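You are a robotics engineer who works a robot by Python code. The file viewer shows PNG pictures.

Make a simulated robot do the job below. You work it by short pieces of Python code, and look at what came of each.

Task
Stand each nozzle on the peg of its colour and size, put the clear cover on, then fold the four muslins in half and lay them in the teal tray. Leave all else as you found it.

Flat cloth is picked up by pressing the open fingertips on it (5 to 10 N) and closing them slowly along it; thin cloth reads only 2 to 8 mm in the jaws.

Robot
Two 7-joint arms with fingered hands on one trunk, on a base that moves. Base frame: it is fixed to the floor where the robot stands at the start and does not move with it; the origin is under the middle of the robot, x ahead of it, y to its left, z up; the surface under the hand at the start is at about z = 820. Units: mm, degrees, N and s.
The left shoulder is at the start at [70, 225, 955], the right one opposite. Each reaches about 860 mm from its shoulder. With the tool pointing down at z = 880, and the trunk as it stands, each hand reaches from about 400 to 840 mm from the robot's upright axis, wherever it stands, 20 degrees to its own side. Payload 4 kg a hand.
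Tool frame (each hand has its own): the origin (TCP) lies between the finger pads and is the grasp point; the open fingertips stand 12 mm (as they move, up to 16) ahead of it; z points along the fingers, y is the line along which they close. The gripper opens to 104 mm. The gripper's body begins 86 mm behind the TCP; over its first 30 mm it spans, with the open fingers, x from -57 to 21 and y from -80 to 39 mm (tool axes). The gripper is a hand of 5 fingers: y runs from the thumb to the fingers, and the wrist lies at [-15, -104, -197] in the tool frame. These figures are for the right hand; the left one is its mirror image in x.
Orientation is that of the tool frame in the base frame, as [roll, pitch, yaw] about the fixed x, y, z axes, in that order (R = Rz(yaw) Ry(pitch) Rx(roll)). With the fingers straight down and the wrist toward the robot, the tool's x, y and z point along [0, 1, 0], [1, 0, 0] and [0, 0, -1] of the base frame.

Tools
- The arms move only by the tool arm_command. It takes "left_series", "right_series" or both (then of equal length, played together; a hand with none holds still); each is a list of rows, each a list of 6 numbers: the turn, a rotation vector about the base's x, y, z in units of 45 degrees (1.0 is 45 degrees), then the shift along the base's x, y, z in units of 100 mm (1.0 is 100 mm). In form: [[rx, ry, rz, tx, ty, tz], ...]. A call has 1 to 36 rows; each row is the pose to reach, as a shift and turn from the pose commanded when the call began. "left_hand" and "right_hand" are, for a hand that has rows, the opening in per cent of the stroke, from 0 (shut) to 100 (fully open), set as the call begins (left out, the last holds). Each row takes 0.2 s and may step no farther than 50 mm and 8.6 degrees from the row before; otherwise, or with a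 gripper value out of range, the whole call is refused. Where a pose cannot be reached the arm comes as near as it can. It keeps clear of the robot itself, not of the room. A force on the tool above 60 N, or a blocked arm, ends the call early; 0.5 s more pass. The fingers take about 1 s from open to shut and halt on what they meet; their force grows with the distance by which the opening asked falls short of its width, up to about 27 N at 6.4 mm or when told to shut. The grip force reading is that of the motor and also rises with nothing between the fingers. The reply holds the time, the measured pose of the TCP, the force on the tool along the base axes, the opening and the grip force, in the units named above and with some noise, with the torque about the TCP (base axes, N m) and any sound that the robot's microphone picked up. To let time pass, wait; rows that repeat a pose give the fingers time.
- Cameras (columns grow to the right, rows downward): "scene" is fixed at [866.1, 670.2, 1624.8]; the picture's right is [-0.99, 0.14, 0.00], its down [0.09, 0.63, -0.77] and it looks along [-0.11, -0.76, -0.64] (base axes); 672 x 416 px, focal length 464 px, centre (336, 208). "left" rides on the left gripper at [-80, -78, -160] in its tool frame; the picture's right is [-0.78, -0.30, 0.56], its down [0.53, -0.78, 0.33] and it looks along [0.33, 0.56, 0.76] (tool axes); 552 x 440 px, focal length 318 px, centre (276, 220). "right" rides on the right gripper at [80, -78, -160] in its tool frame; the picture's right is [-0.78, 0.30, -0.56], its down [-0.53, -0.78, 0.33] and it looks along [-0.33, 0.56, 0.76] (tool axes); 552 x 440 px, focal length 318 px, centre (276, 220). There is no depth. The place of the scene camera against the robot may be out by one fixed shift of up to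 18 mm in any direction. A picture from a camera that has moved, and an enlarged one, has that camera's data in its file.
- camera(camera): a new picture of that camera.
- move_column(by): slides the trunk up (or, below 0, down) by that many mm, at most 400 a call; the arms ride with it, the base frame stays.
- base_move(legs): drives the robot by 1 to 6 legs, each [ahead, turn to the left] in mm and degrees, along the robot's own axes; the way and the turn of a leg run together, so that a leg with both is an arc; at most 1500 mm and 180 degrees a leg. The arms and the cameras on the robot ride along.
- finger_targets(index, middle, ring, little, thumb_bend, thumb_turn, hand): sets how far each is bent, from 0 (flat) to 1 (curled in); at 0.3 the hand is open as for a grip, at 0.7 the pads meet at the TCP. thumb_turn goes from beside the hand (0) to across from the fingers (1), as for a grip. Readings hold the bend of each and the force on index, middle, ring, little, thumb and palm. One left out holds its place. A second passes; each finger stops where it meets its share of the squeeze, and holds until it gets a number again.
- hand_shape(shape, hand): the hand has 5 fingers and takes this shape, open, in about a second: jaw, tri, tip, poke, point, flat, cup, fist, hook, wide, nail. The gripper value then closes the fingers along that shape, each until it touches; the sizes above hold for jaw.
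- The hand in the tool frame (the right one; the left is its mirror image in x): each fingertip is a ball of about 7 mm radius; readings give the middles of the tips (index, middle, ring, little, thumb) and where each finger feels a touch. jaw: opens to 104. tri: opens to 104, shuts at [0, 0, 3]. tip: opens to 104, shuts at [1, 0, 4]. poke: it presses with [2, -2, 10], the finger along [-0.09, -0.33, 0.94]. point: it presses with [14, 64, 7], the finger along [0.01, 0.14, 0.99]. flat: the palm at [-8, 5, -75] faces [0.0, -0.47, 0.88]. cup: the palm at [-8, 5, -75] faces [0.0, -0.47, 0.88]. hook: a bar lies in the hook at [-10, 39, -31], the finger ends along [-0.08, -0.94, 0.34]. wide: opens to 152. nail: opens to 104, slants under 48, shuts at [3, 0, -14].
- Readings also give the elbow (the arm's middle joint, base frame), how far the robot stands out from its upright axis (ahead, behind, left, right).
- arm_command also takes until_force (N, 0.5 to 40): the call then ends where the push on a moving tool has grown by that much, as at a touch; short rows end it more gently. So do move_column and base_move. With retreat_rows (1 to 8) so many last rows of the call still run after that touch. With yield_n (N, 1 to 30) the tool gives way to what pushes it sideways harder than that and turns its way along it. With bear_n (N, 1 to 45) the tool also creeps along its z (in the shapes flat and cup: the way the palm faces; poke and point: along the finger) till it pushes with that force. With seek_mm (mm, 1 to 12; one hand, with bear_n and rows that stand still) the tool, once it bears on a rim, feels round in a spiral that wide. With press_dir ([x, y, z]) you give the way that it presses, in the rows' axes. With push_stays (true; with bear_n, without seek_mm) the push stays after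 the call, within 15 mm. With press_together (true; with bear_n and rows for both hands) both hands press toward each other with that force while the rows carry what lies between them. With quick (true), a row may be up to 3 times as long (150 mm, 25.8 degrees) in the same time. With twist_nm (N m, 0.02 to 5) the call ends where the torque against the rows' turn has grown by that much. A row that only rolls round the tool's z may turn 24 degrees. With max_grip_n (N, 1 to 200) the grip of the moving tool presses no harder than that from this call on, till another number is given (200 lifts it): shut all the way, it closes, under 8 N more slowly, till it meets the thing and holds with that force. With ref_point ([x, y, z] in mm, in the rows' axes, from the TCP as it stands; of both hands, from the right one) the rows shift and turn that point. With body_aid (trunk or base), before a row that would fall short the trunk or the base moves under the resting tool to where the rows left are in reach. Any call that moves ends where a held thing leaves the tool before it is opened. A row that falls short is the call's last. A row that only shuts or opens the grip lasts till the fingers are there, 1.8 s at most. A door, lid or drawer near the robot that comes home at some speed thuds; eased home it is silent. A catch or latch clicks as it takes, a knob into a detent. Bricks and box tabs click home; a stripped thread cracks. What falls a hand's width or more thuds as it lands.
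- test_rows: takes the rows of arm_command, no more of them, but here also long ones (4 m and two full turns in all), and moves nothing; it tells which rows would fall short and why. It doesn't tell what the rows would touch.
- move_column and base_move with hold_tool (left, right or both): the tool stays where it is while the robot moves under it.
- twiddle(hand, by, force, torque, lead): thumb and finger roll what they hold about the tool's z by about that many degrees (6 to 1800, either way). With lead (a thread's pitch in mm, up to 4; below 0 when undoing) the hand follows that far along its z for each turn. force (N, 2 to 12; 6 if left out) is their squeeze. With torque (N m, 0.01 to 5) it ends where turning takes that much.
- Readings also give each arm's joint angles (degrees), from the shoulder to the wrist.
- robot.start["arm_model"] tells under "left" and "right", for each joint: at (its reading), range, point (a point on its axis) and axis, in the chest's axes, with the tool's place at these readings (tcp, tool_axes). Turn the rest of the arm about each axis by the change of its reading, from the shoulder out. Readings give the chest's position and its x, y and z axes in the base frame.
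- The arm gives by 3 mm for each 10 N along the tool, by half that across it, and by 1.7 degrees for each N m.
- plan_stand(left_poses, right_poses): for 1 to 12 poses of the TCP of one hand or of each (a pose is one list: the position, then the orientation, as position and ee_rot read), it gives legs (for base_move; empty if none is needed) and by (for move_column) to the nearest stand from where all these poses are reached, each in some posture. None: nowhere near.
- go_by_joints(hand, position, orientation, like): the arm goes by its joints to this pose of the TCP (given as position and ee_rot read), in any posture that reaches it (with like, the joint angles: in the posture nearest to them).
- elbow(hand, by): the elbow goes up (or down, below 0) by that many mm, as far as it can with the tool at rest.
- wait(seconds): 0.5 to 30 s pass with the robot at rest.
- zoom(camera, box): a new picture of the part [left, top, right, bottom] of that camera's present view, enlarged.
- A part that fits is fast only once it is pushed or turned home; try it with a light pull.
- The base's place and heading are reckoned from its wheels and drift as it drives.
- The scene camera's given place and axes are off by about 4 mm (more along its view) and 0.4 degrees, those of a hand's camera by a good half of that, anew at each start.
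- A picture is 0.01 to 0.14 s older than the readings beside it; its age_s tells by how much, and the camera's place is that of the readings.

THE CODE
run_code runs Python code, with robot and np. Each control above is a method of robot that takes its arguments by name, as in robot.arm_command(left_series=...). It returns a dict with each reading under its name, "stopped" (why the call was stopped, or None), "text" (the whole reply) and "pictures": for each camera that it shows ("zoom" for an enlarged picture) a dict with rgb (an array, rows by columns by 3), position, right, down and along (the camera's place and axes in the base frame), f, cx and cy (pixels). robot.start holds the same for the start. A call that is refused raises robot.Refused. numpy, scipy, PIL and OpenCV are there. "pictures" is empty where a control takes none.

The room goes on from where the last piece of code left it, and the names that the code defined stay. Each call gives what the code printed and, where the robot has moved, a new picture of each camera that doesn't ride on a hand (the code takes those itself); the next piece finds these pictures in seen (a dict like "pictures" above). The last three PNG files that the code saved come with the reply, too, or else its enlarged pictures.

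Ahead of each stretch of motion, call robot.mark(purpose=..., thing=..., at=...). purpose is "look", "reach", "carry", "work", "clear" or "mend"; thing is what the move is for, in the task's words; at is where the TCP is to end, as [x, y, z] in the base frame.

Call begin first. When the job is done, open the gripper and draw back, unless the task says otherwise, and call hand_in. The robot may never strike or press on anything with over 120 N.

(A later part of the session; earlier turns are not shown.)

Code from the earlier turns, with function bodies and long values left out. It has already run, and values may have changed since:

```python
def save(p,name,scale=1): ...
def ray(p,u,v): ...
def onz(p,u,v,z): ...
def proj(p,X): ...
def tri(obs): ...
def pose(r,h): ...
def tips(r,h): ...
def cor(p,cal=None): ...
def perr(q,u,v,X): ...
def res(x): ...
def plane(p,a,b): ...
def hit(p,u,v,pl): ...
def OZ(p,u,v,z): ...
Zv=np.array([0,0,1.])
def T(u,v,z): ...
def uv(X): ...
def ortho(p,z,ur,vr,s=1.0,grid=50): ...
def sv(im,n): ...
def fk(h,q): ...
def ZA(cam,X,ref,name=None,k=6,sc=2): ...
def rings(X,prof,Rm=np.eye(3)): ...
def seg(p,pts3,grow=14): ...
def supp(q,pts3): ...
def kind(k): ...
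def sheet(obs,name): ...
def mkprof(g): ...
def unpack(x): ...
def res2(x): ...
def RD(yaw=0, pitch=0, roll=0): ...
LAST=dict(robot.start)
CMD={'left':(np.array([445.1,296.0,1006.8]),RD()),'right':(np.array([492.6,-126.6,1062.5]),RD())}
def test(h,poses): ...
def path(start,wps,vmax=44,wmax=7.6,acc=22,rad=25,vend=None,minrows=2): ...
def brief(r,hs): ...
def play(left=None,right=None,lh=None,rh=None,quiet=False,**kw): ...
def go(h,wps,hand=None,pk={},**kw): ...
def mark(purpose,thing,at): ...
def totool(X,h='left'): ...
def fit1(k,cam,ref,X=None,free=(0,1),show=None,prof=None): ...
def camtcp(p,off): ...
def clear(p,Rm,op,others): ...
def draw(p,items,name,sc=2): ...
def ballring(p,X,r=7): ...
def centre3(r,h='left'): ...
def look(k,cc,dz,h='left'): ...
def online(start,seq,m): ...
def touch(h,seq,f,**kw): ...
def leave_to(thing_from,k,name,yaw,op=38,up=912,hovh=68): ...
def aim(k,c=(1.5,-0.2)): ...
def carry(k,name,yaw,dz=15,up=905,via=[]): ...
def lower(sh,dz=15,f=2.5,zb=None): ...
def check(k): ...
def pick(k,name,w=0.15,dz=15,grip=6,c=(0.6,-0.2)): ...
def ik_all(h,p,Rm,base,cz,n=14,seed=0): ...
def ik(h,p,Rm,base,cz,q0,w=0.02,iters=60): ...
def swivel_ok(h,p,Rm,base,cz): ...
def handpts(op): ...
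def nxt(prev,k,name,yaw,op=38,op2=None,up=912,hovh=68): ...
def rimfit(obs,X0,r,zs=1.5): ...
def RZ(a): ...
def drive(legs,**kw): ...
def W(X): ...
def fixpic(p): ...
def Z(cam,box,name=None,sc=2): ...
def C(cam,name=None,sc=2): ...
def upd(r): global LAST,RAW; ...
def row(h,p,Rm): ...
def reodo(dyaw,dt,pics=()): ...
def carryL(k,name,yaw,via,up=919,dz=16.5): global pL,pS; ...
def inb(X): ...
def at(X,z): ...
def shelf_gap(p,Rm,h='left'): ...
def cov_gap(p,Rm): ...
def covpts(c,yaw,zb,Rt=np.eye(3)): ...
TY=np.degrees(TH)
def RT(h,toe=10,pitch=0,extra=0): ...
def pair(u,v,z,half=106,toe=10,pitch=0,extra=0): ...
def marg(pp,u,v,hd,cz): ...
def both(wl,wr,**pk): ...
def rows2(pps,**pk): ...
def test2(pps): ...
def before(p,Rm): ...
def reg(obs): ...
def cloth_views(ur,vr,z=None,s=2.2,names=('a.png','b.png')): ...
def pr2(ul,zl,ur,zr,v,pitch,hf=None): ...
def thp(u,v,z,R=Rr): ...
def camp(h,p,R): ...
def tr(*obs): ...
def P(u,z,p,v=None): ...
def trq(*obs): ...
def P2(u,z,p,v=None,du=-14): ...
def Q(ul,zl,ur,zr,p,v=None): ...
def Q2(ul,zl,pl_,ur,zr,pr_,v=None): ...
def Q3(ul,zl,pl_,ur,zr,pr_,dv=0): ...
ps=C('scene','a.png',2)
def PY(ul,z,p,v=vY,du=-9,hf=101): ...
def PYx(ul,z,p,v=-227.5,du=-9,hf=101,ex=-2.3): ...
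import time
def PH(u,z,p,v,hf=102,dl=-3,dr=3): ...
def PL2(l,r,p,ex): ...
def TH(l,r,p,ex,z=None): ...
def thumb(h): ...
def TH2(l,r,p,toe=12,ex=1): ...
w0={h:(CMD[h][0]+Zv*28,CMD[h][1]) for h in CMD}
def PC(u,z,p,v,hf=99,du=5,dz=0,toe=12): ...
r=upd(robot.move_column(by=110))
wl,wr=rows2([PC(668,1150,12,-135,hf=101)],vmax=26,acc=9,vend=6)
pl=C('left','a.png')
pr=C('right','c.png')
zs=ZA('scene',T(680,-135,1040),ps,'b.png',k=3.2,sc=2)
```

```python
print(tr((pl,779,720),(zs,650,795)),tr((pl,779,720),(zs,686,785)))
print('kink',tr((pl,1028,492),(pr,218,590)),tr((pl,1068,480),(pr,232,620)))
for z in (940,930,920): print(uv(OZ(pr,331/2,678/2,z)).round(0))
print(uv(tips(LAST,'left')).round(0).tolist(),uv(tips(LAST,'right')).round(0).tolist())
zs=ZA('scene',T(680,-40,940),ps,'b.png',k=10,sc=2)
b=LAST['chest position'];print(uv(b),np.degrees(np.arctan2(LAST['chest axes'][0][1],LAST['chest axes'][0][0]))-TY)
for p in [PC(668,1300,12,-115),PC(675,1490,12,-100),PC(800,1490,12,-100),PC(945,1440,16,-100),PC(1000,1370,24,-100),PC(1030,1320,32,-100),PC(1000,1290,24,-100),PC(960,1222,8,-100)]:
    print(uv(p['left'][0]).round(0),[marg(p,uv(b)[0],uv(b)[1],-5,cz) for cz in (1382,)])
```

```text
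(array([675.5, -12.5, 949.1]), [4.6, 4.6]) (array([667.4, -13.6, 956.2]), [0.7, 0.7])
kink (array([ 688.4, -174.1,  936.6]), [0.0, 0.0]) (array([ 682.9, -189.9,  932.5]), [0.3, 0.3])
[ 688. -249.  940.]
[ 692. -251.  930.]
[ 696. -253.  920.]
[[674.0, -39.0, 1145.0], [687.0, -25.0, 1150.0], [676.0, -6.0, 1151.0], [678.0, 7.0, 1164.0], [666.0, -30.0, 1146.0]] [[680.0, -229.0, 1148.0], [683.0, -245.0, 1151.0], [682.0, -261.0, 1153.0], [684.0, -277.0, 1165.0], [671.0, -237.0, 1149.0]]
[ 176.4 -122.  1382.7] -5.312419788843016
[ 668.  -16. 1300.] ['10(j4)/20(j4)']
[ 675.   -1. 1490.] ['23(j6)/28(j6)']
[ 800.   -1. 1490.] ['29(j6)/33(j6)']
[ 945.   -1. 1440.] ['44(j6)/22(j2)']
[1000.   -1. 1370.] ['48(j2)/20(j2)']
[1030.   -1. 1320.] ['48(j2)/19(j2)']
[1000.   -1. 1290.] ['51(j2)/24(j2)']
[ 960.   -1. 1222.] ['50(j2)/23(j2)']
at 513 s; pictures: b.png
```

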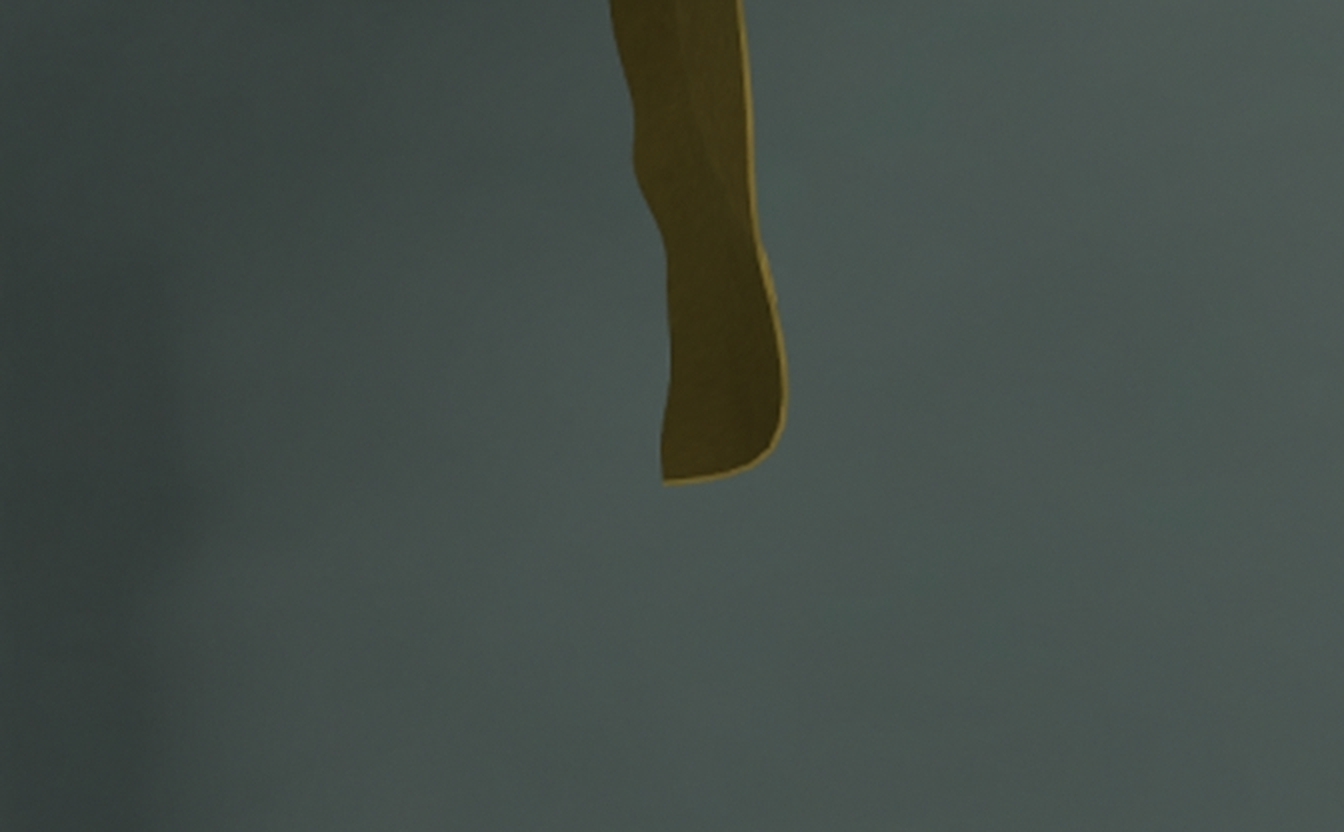

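```python
vT=-102
def PT(u,z,p,v=vT,du=-2,dz=8,hf=102.5): return PC(u,z,p,v,hf=hf,du=du,dz=dz)
wps=[PC(668,1300,12,-118,hf=102,du=2,dz=4),PT(675,1476,12),PT(800,1474,12),PT(858,1426,13)]
wl,wr=rows2(wps,vmax=34,acc=11,rad=45,vend=8)
print(len(wl),[uv(q[0]).round(0).tolist() for q in wl[8:]])
r=robot.test_rows(left_series=[row('left',*q) for q in wl],right_series=[row('right',*q) for q in wr]);print(r['text'][:60])
if r['text'].startswith('every'):
    mark('carry','yellow muslin',PT(965,1378,18)['right'][0])
    play(left=wl,right=wr)
    time.sleep(0.5)
    pl=C('left','a.png');pr=C('right','c.png');zs=ZA('scene',T(900,-100,1290),ps,'b.png',k=3.2,sc=2)
```

```text
19 [[672.0, -7.0, 1399.0], [673.0, -4.0, 1432.0], [681.0, -1.0, 1459.0], [700.0, 0.0, 1473.0], [731.0, 1.0, 1475.0], [764.0, 1.0, 1475.0], [796.0, 0.0, 1469.0], [822.0, 0.0, 1455.0], [840.0, 1.0, 1441.0], [852.0, 1.0, 1431.0], [858.0, 1.0, 1426.0]]
every row is in reach
left fingertips at the last pose, as n
left t 517.0 stop: None pos [ 833.2 -202.3 1426.4] uv [857.4   3.2] rot [167.5, -2.8, 64.5] F [0.2, 0.2, 0.2] open 0.1 ff [0.1, 0.0, 0.0, 0.0, 0.0, 0.0] chest z 1382.8
right t 517.0 stop: None pos [ 780.6 -404.3 1433.2] uv [ 854.7 -205.5] rot [168.0, 2.7, 88.0] F [-0.7, 0.6, -0.6] open 0.1 ff [0.0, 0.1, 0.1, 0.0, 0.1, 0.0] chest z 1382.8
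at 518 s; pictures: scene, a.png, c.png, b.png
```

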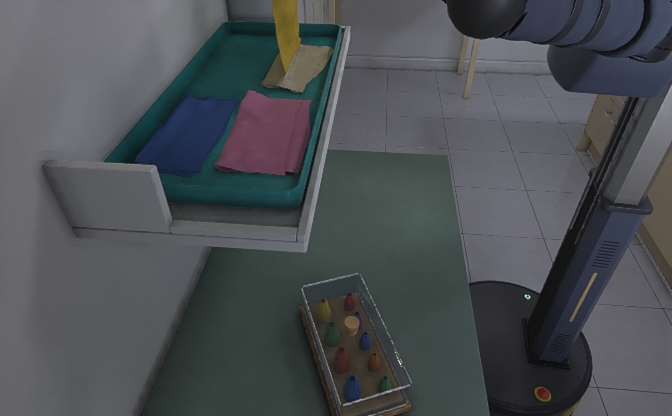

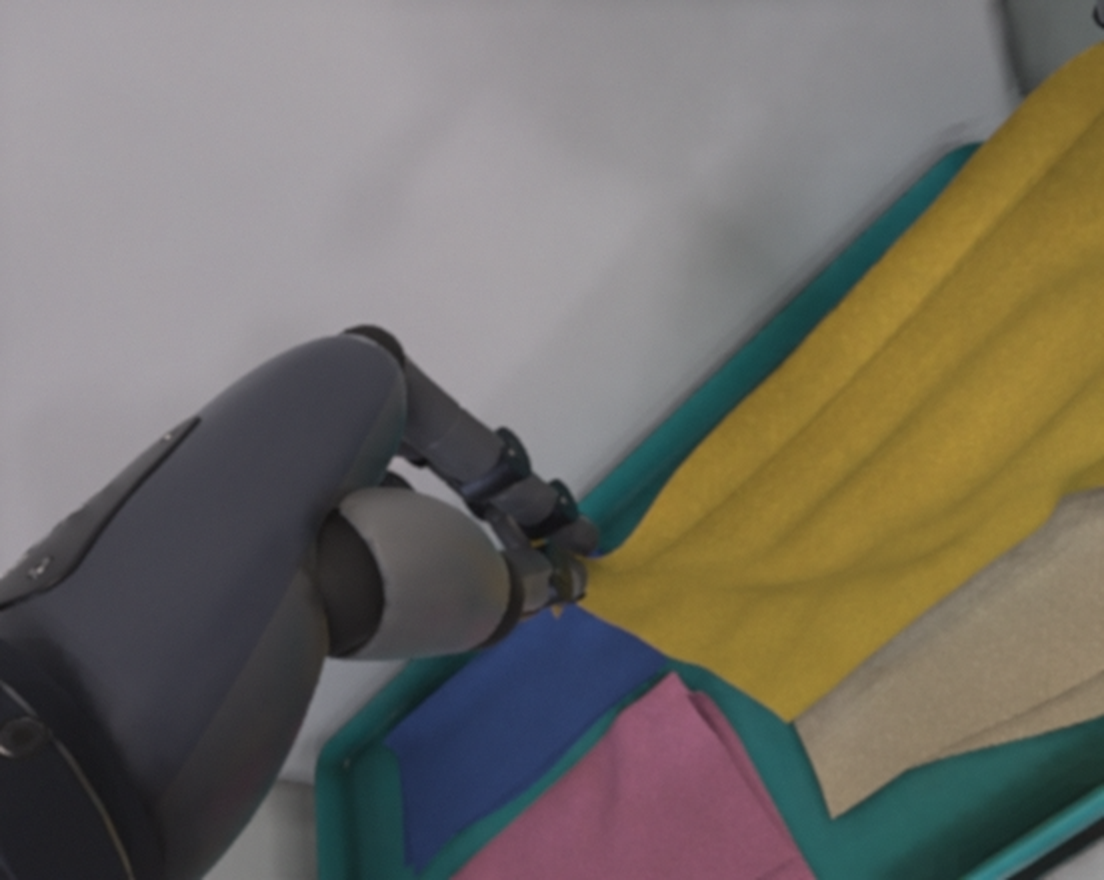

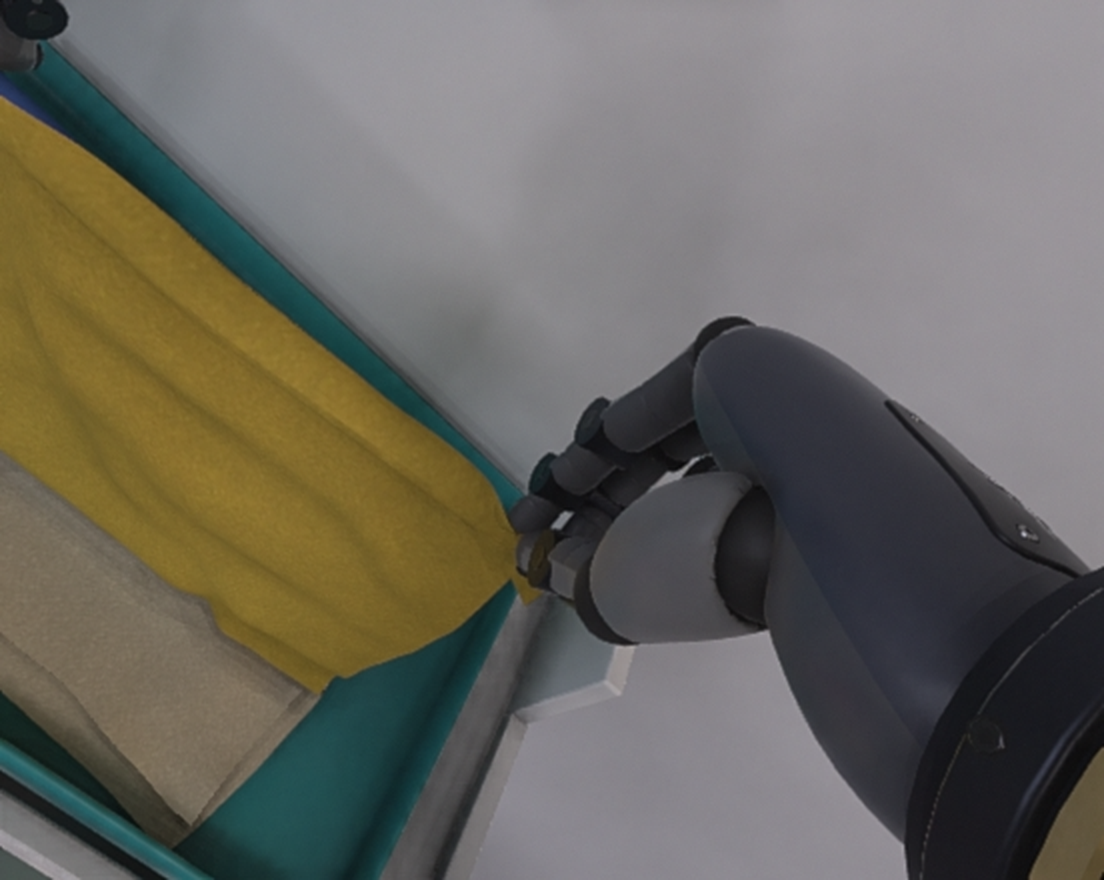

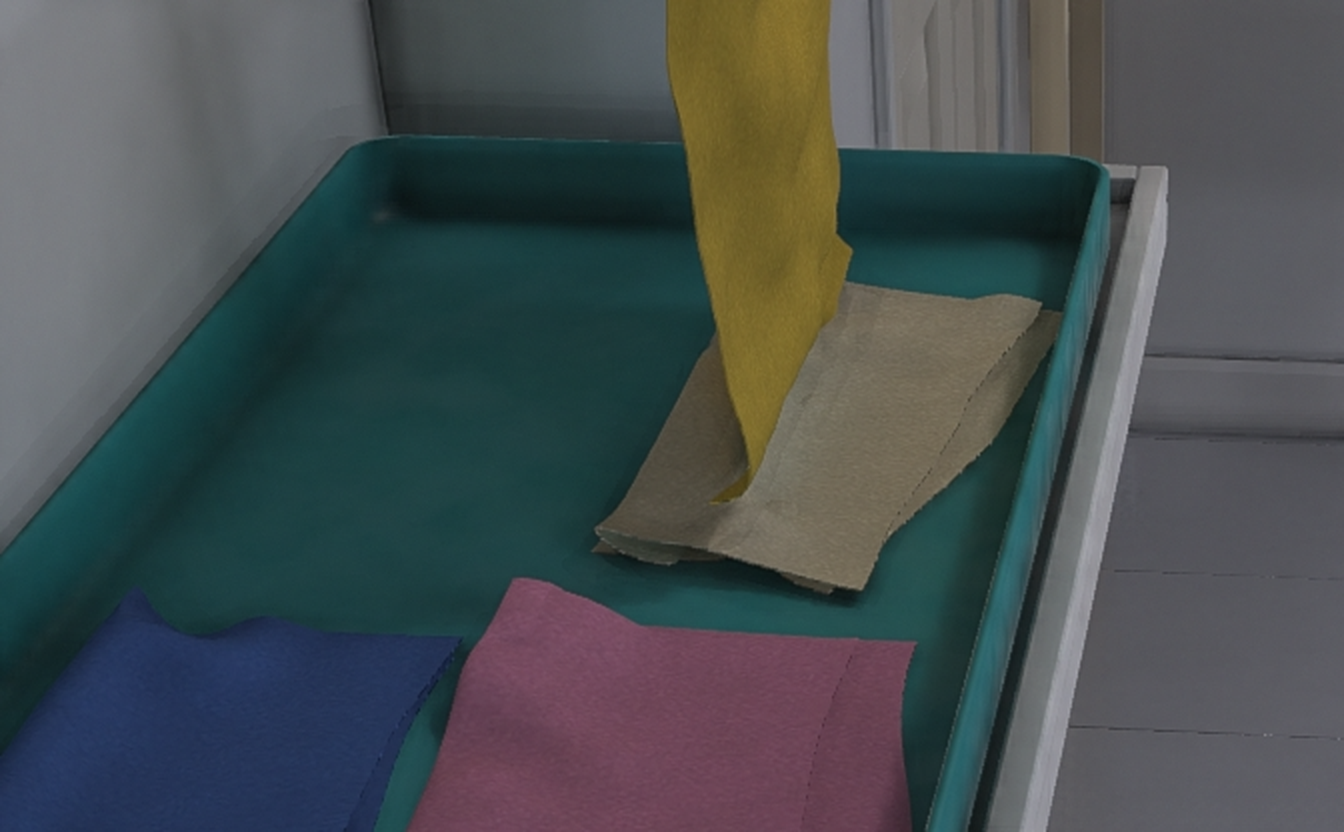

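```python
wl,wr=rows2([PT(900,1408,14),PT(942,1394,16),PT(968,1380,18)],vmax=18,acc=9,rad=20,vend=6)
mark('work','yellow muslin (lay its lower half)',wr[-1][0])
play(left=wl,right=wr)
time.sleep(0.4)
pl=C('left','a.png');pr=C('right','c.png');zs=ZA('scene',T(930,-100,1260),ps,'b.png',k=4,sc=2)
```

```text
!! off by right [-3.7  1.3  0.4]
left t 520.5 stop: None pos [ 940.9 -231.4 1379.6] uv [968.9   0.7] rot [162.2, -4.1, 64.8] F [0.1, 0.2, -0.3] open 0.1 ff [0.0, 0.0, 0.1, 0.0, 0.0, 0.0] chest z 1379.2
right t 520.5 stop: None pos [ 885.2 -428.7 1388.4] uv [ 962.1 -204.2] rot [163.3, 3.7, 88.0] F [-0.5, -0.1, 1.0] open 0.1 ff [0.0, 0.0, 0.0, 0.0, 0.1, 0.0] chest z 1379.2
at 520 s; pictures: scene, a.png, c.png, b.png
```

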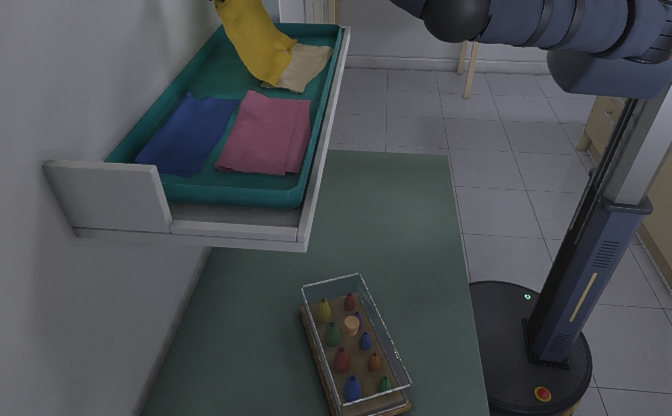

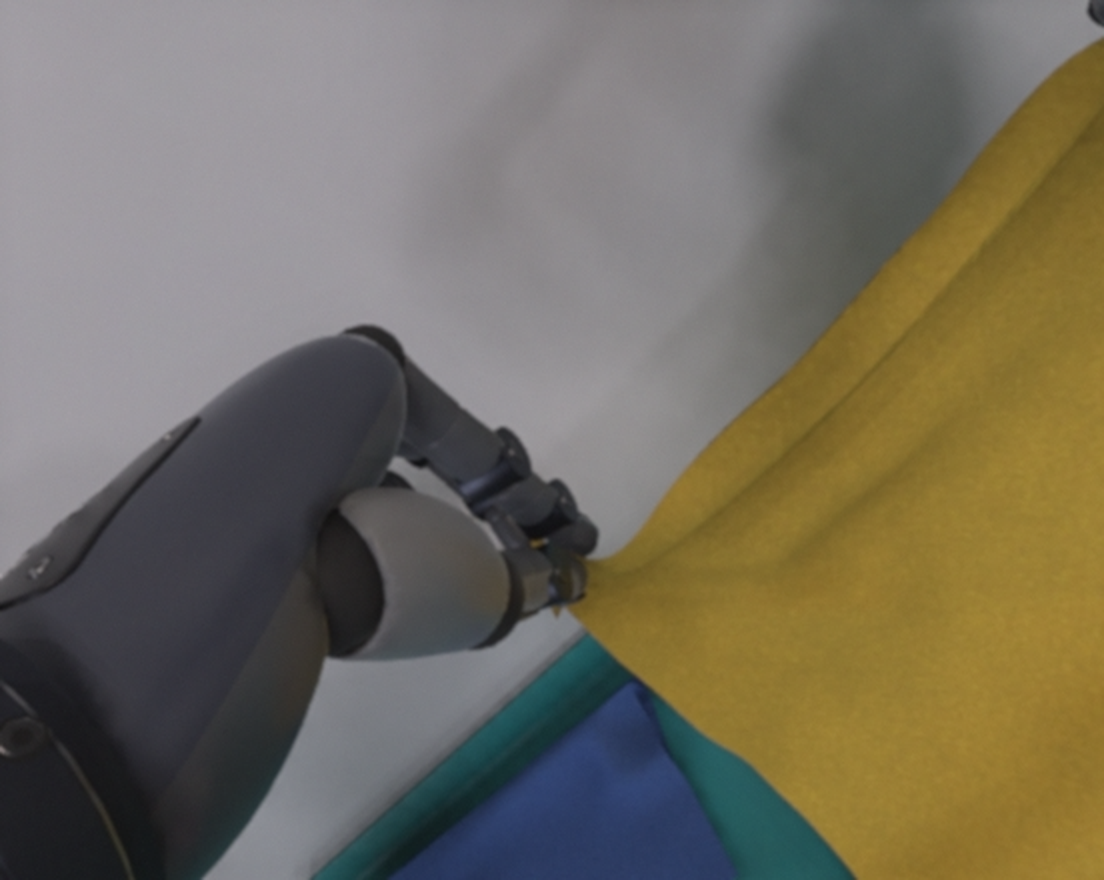

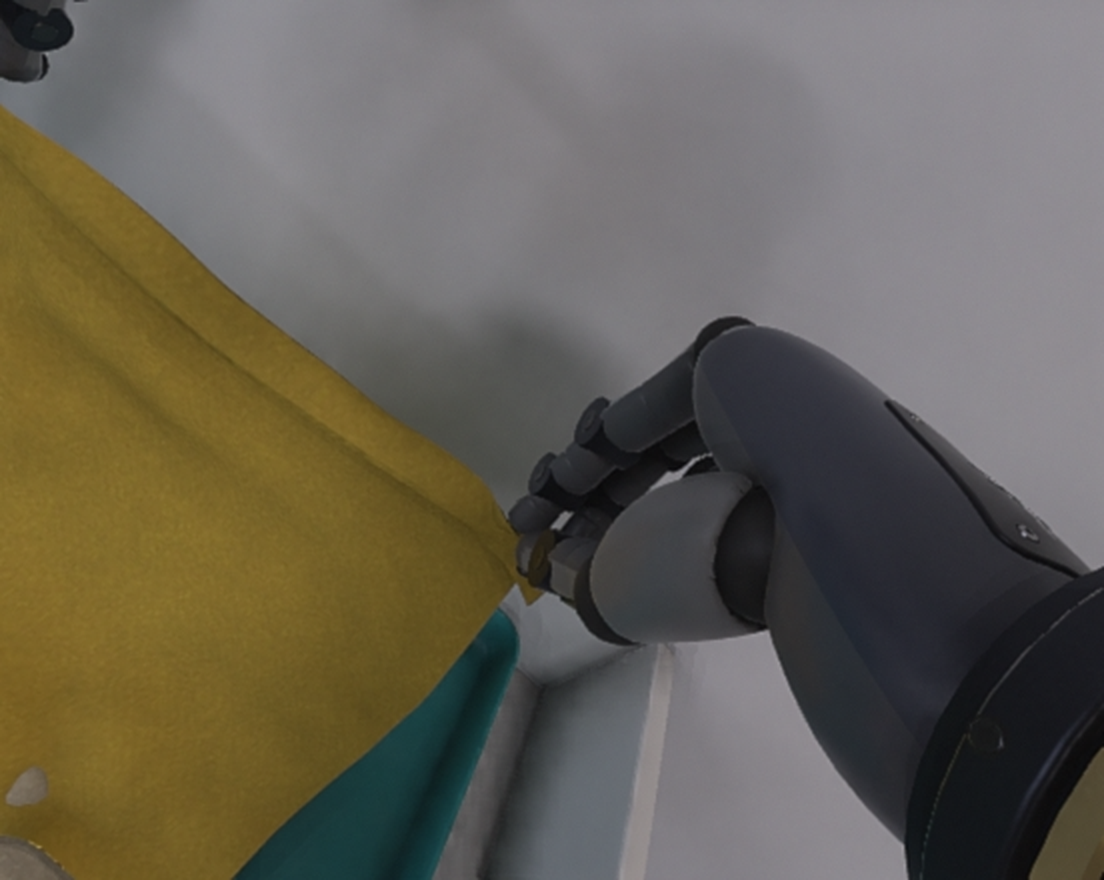

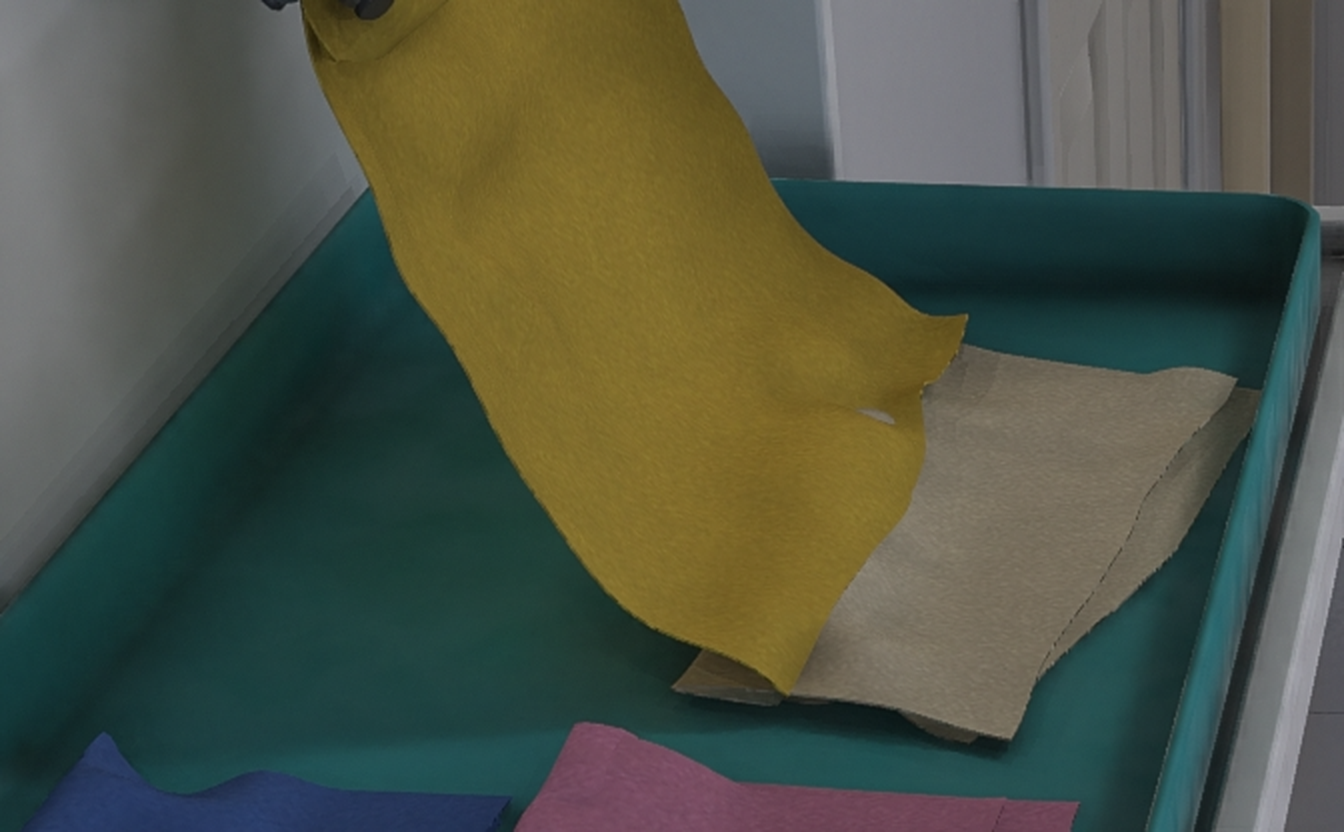

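```python
wl,wr=rows2([PT(1008,1371,23,du=0)],vmax=12,acc=7,vend=5)
mark('work','yellow muslin (lay its lower half)',wr[-1][0])
play(left=wl,right=wr)
time.sleep(0.4)
pl=C('left','a.png');pr=C('right','c.png');zs=ZA('scene',T(930,-100,1260),ps,'b.png',k=4,sc=2)
```

```text
left t 521.9 stop: None pos [ 977.5 -239.6 1371.6] uv [1006.4    1.5] rot [157.4, -4.7, 65.5] F [0.3, 0.0, -0.5] open 0.1 ff [0.0, 0.1, 0.0, 0.0, 0.0, 0.1] chest z 1382.3
right t 521.9 stop: None pos [ 927.3 -439.1 1379.4] uv [1005.5 -204.2] rot [158.4, 4.7, 87.8] F [0.8, 1.0, 0.4] open 0.1 ff [0.0, 0.0, 0.0, 0.0, 0.1, 0.1] chest z 1382.3
at 523 s; pictures: scene, a.png, c.png, b.png
```

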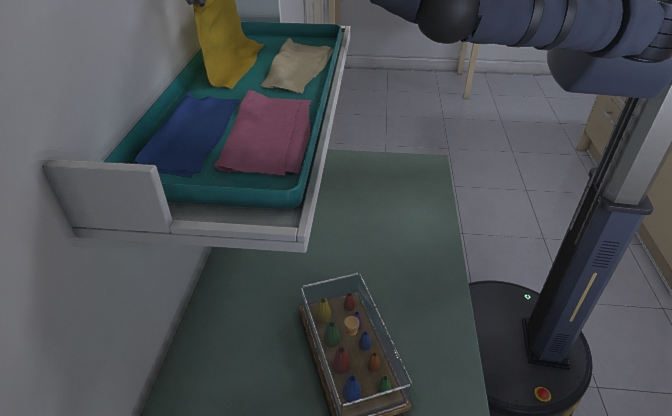

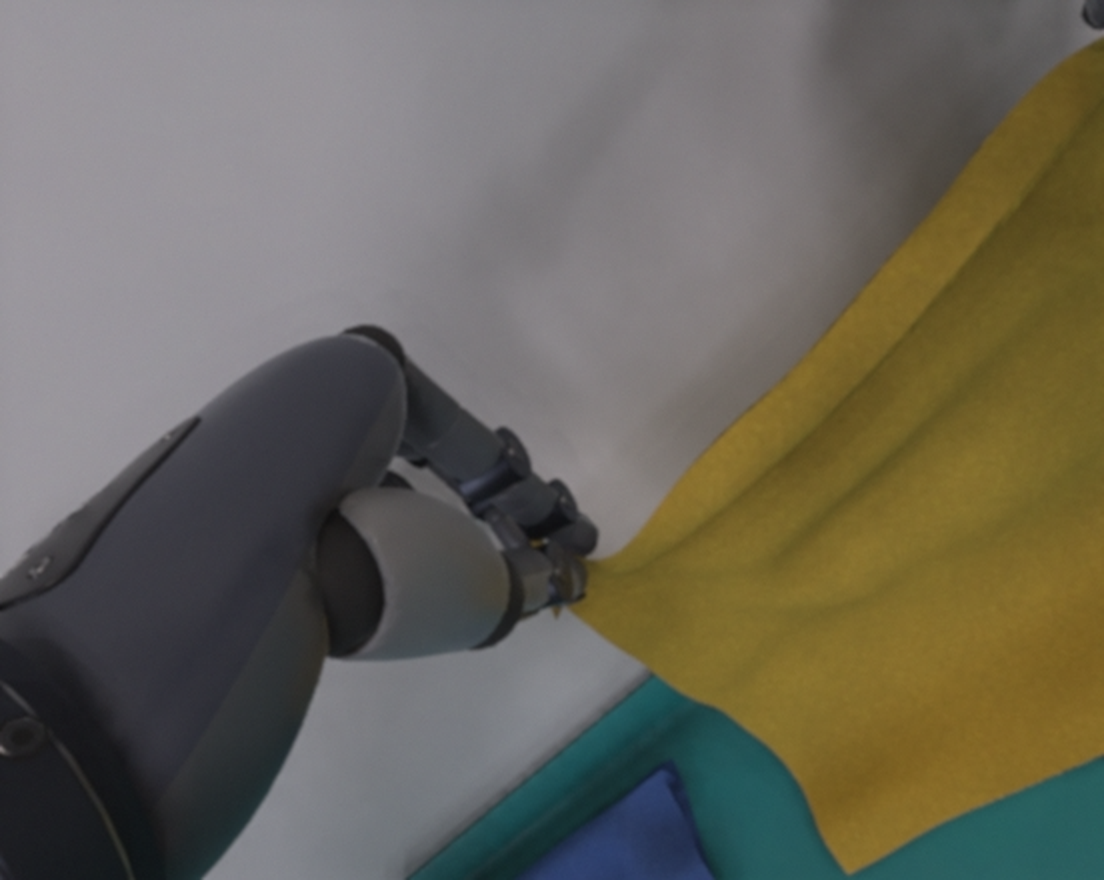

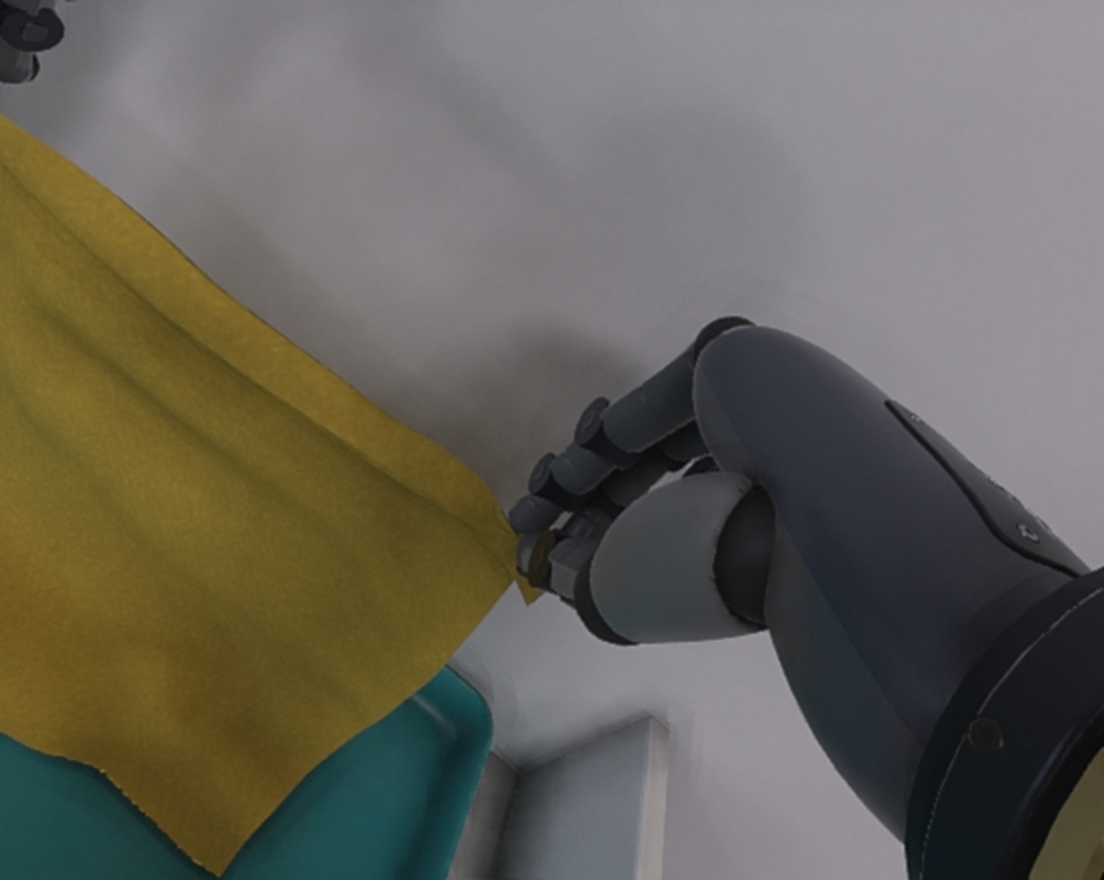

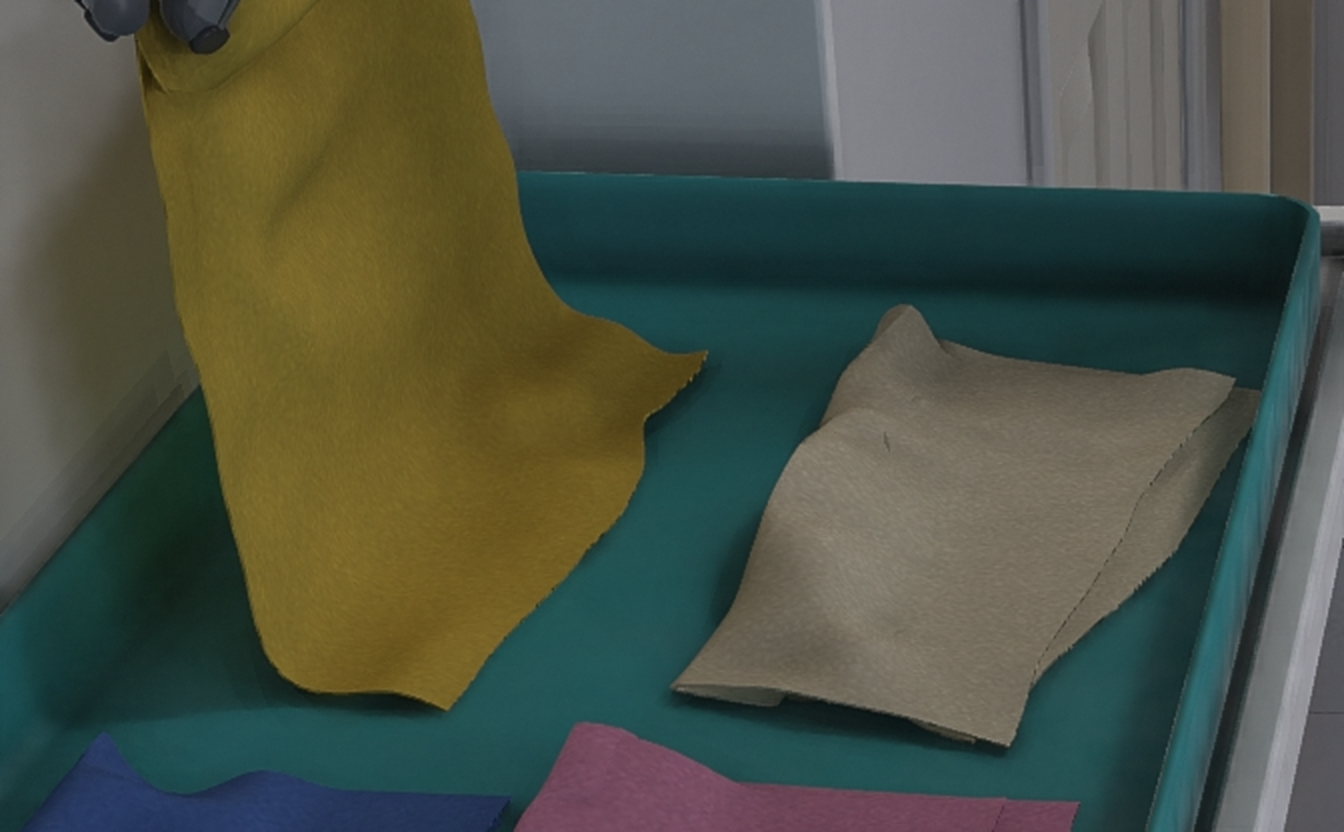

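```python
print(tr((pl,850,875),(zs,448,712)),tr((pr,222,878),(zs,708,351)))
for x,y in [(448,712),(500,640),(590,550),(645,465),(650,418),(708,351),(295,688),(672,688),(740,600),(820,430)]: print((x,y),uv(OZ(zs,x/2,y/2,1204)).round(0))
for x,y in [(850,875),(950,820),(1100,755)]: print(uv(OZ(pl,x/2,y/2,1204)).round(0))
for x,y in [(0,735),(100,770),(222,878)]: print(uv(OZ(pr,x/2,y/2,1204)).round(0))
```

```text
(array([ 966. ,   22. , 1205.6]), [0.2, 0.2]) (array([ 952.2, -217.5, 1208.9]), [1.1, 1.1])
(448, 712) [ 967.   19. 1204.]
(500, 640) [ 965.  -24. 1204.]
(590, 550) [ 955.  -82. 1204.]
(645, 465) [ 953. -142. 1204.]
(650, 418) [ 960. -176. 1204.]
(708, 351) [ 954. -230. 1204.]
(295, 688) [1009.    9. 1204.]
(672, 688) [ 914.    0. 1204.]
(740, 600) [ 908.  -54. 1204.]
(820, 430) [ 909. -171. 1204.]
[ 967.   23. 1204.]
[ 964.  -20. 1204.]
[ 956.  -71. 1204.]
[ 953. -126. 1204.]
[ 961. -159. 1204.]
[ 955. -219. 1204.]
at 523 s; pictures: none, as the robot has not moved
```

```python
wl,wr=rows2([PT(972,1400,18,du=0),PT(916,1411,14,du=2)],vmax=14,acc=6,rad=20,vend=3)
mark('mend','yellow muslin (hem too far back)',wr[-1][0])
play(left=wl,right=wr)
time.sleep(0.8)
pl=C('left','a.png');pr=C('right','c.png');zs=ZA('scene',T(930,-100,1260),ps,'b.png',k=4,sc=2)
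```

```text
left t 525.1 stop: None pos [ 890.1 -217.3 1410.2] uv [916.2   2.3] rot [166.2, -3.0, 64.9] F [-0.8, -1.0, 0.1] open 0.1 ff [0.1, 0.0, 0.0, 0.0, 0.0, 0.0] chest z 1382.0
right t 525.1 stop: None pos [ 840.7 -418.8 1418.8] uv [ 916.5 -205.2] rot [167.0, 2.9, 88.1] F [-0.6, 0.2, -0.4] open 0.1 ff [0.1, 0.0, 0.1, 0.1, 0.0, 0.0] chest z 1382.0
at 526 s; pictures: scene, a.png, c.png, b.png
```

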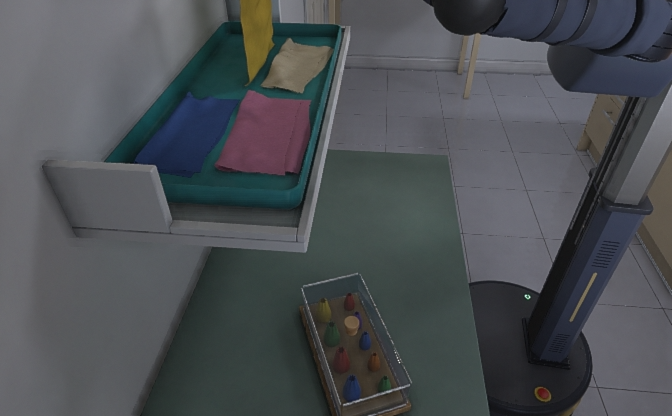

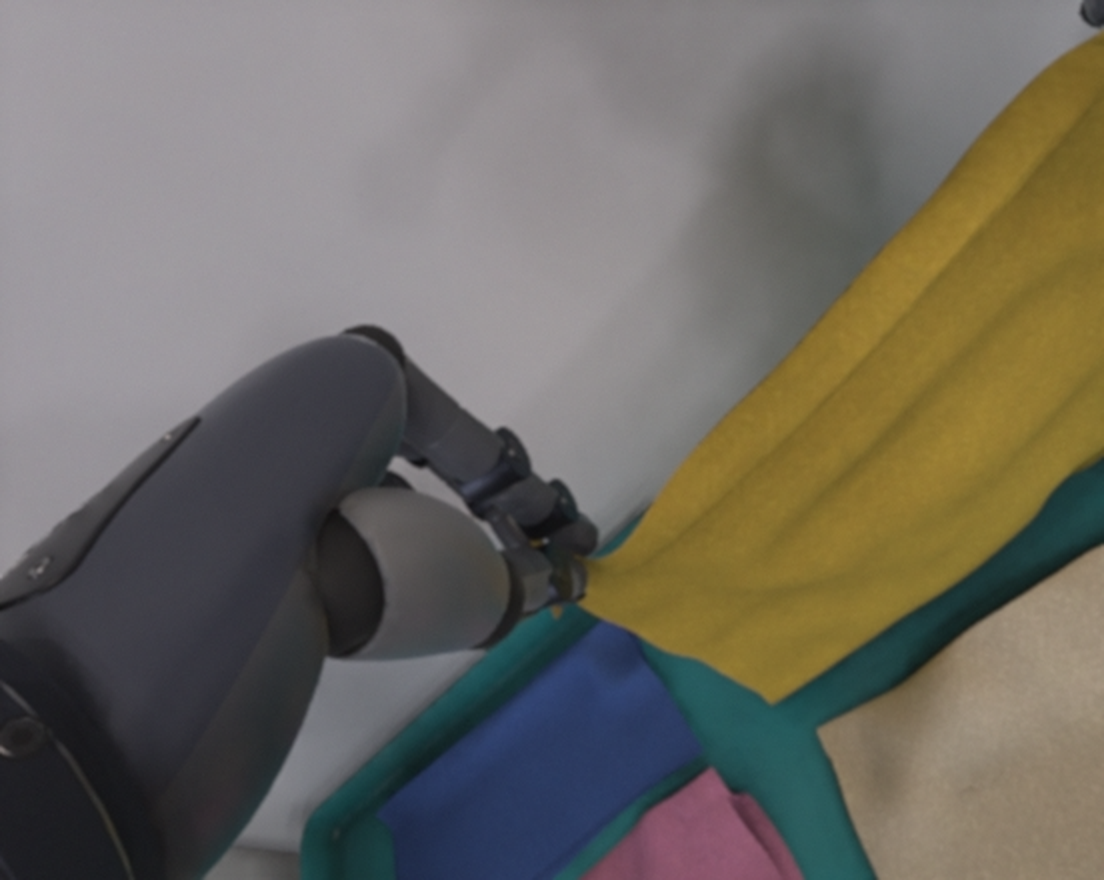

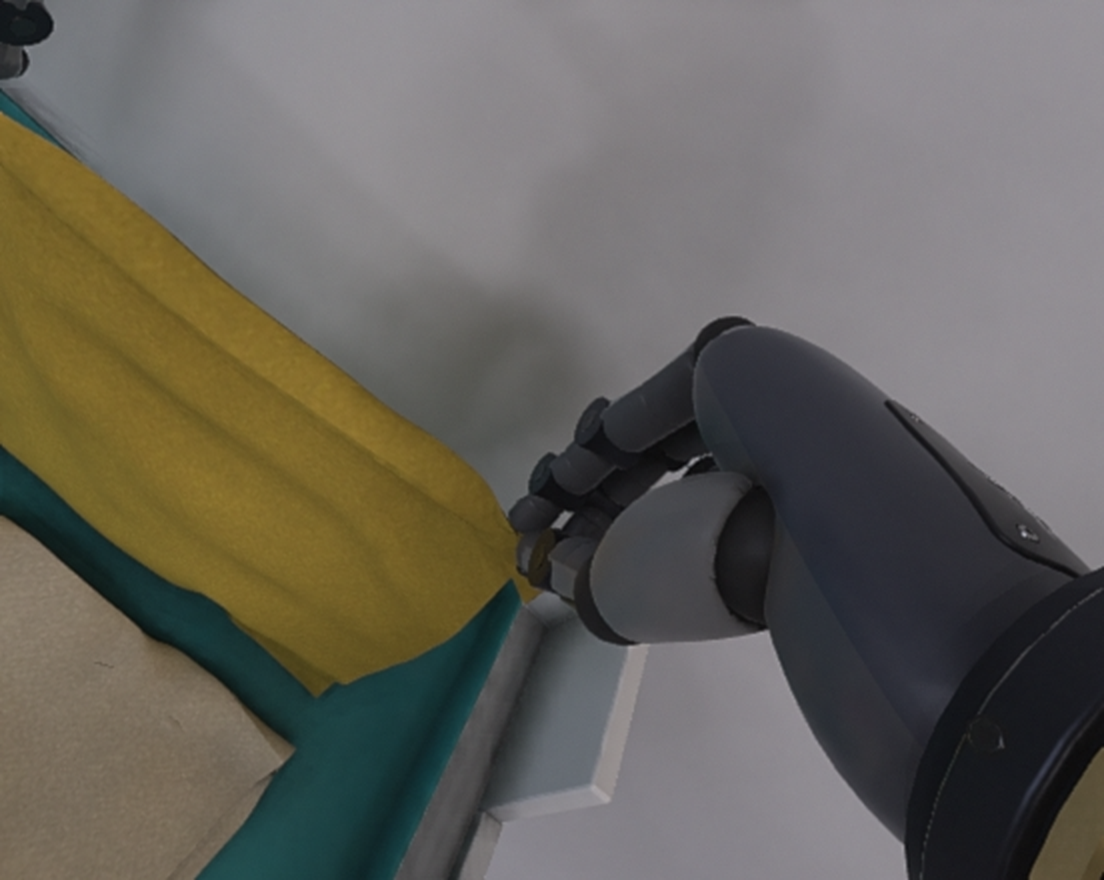

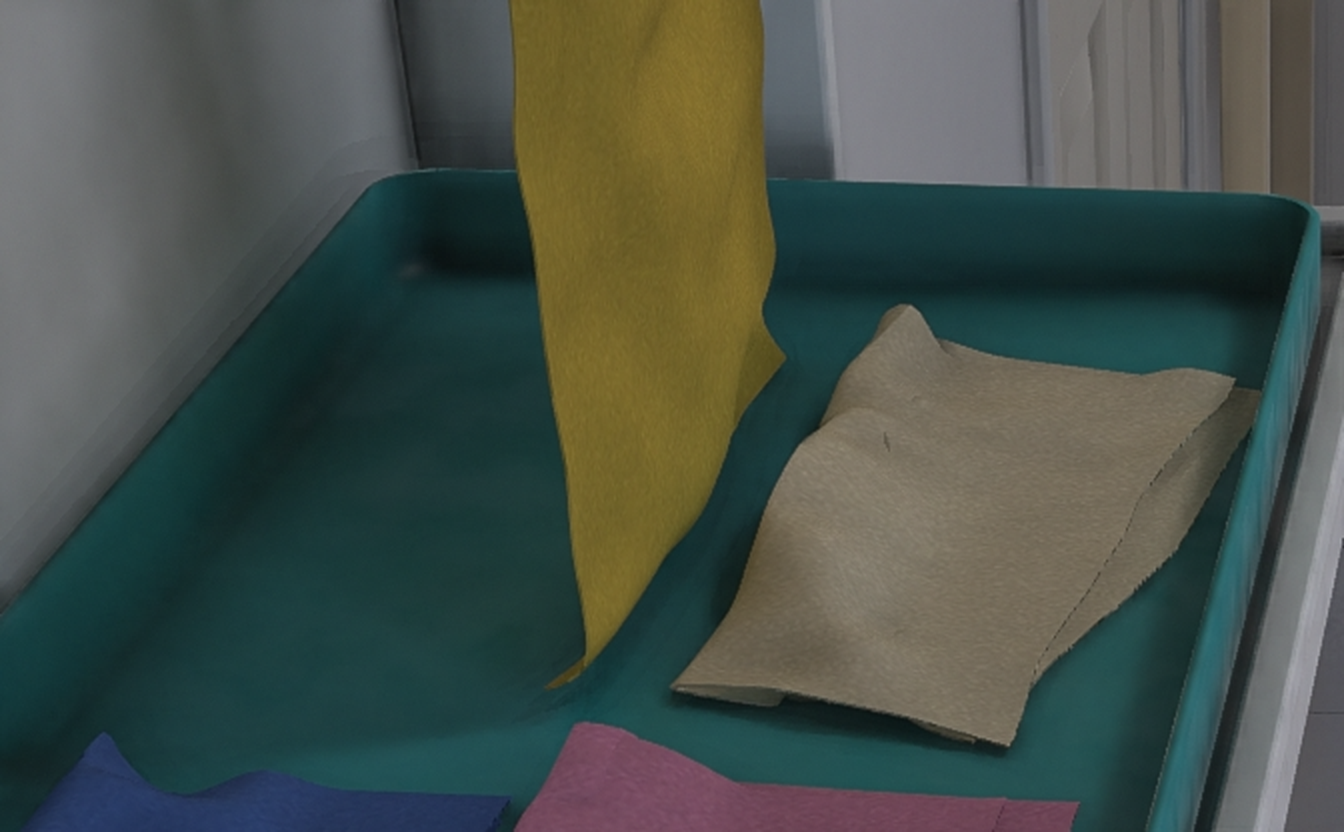

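```python
wl,wr=rows2([PT(926,1401,15,du=1),PT(950,1390,17,du=1),PT(985,1358,22,du=1)],vmax=15,acc=7,rad=10,vend=5)
mark('work','yellow muslin (lay its lower half)',wr[-1][0])
play(left=wl,right=wr)
time.sleep(0.4)
pl=C('left','a.png');pr=C('right','c.png');zs=ZA('scene',T(930,-100,1260),ps,'b.png',k=4,sc=2)
```

```text
!! off by right [-2.6 -1.7  0.1]
left t 527.6 stop: None pos [ 956.4 -234.8 1359.3] uv [984.8   1.1] rot [158.5, -4.6, 65.1] F [-0.5, -0.3, -0.4] open 0.1 ff [0.0, 0.1, 0.0, 0.0, 0.0, 0.0] chest z 1382.1
right t 527.6 stop: None pos [ 905.7 -436.4 1366.1] uv [ 983.9 -206.7] rot [159.3, 4.5, 87.3] F [-0.9, 1.0, -0.1] open 0.1 ff [0.0, 0.0, 0.0, 0.0, 0.0, 0.0] chest z 1382.1
at 528 s; pictures: scene, a.png, c.png, b.png
```

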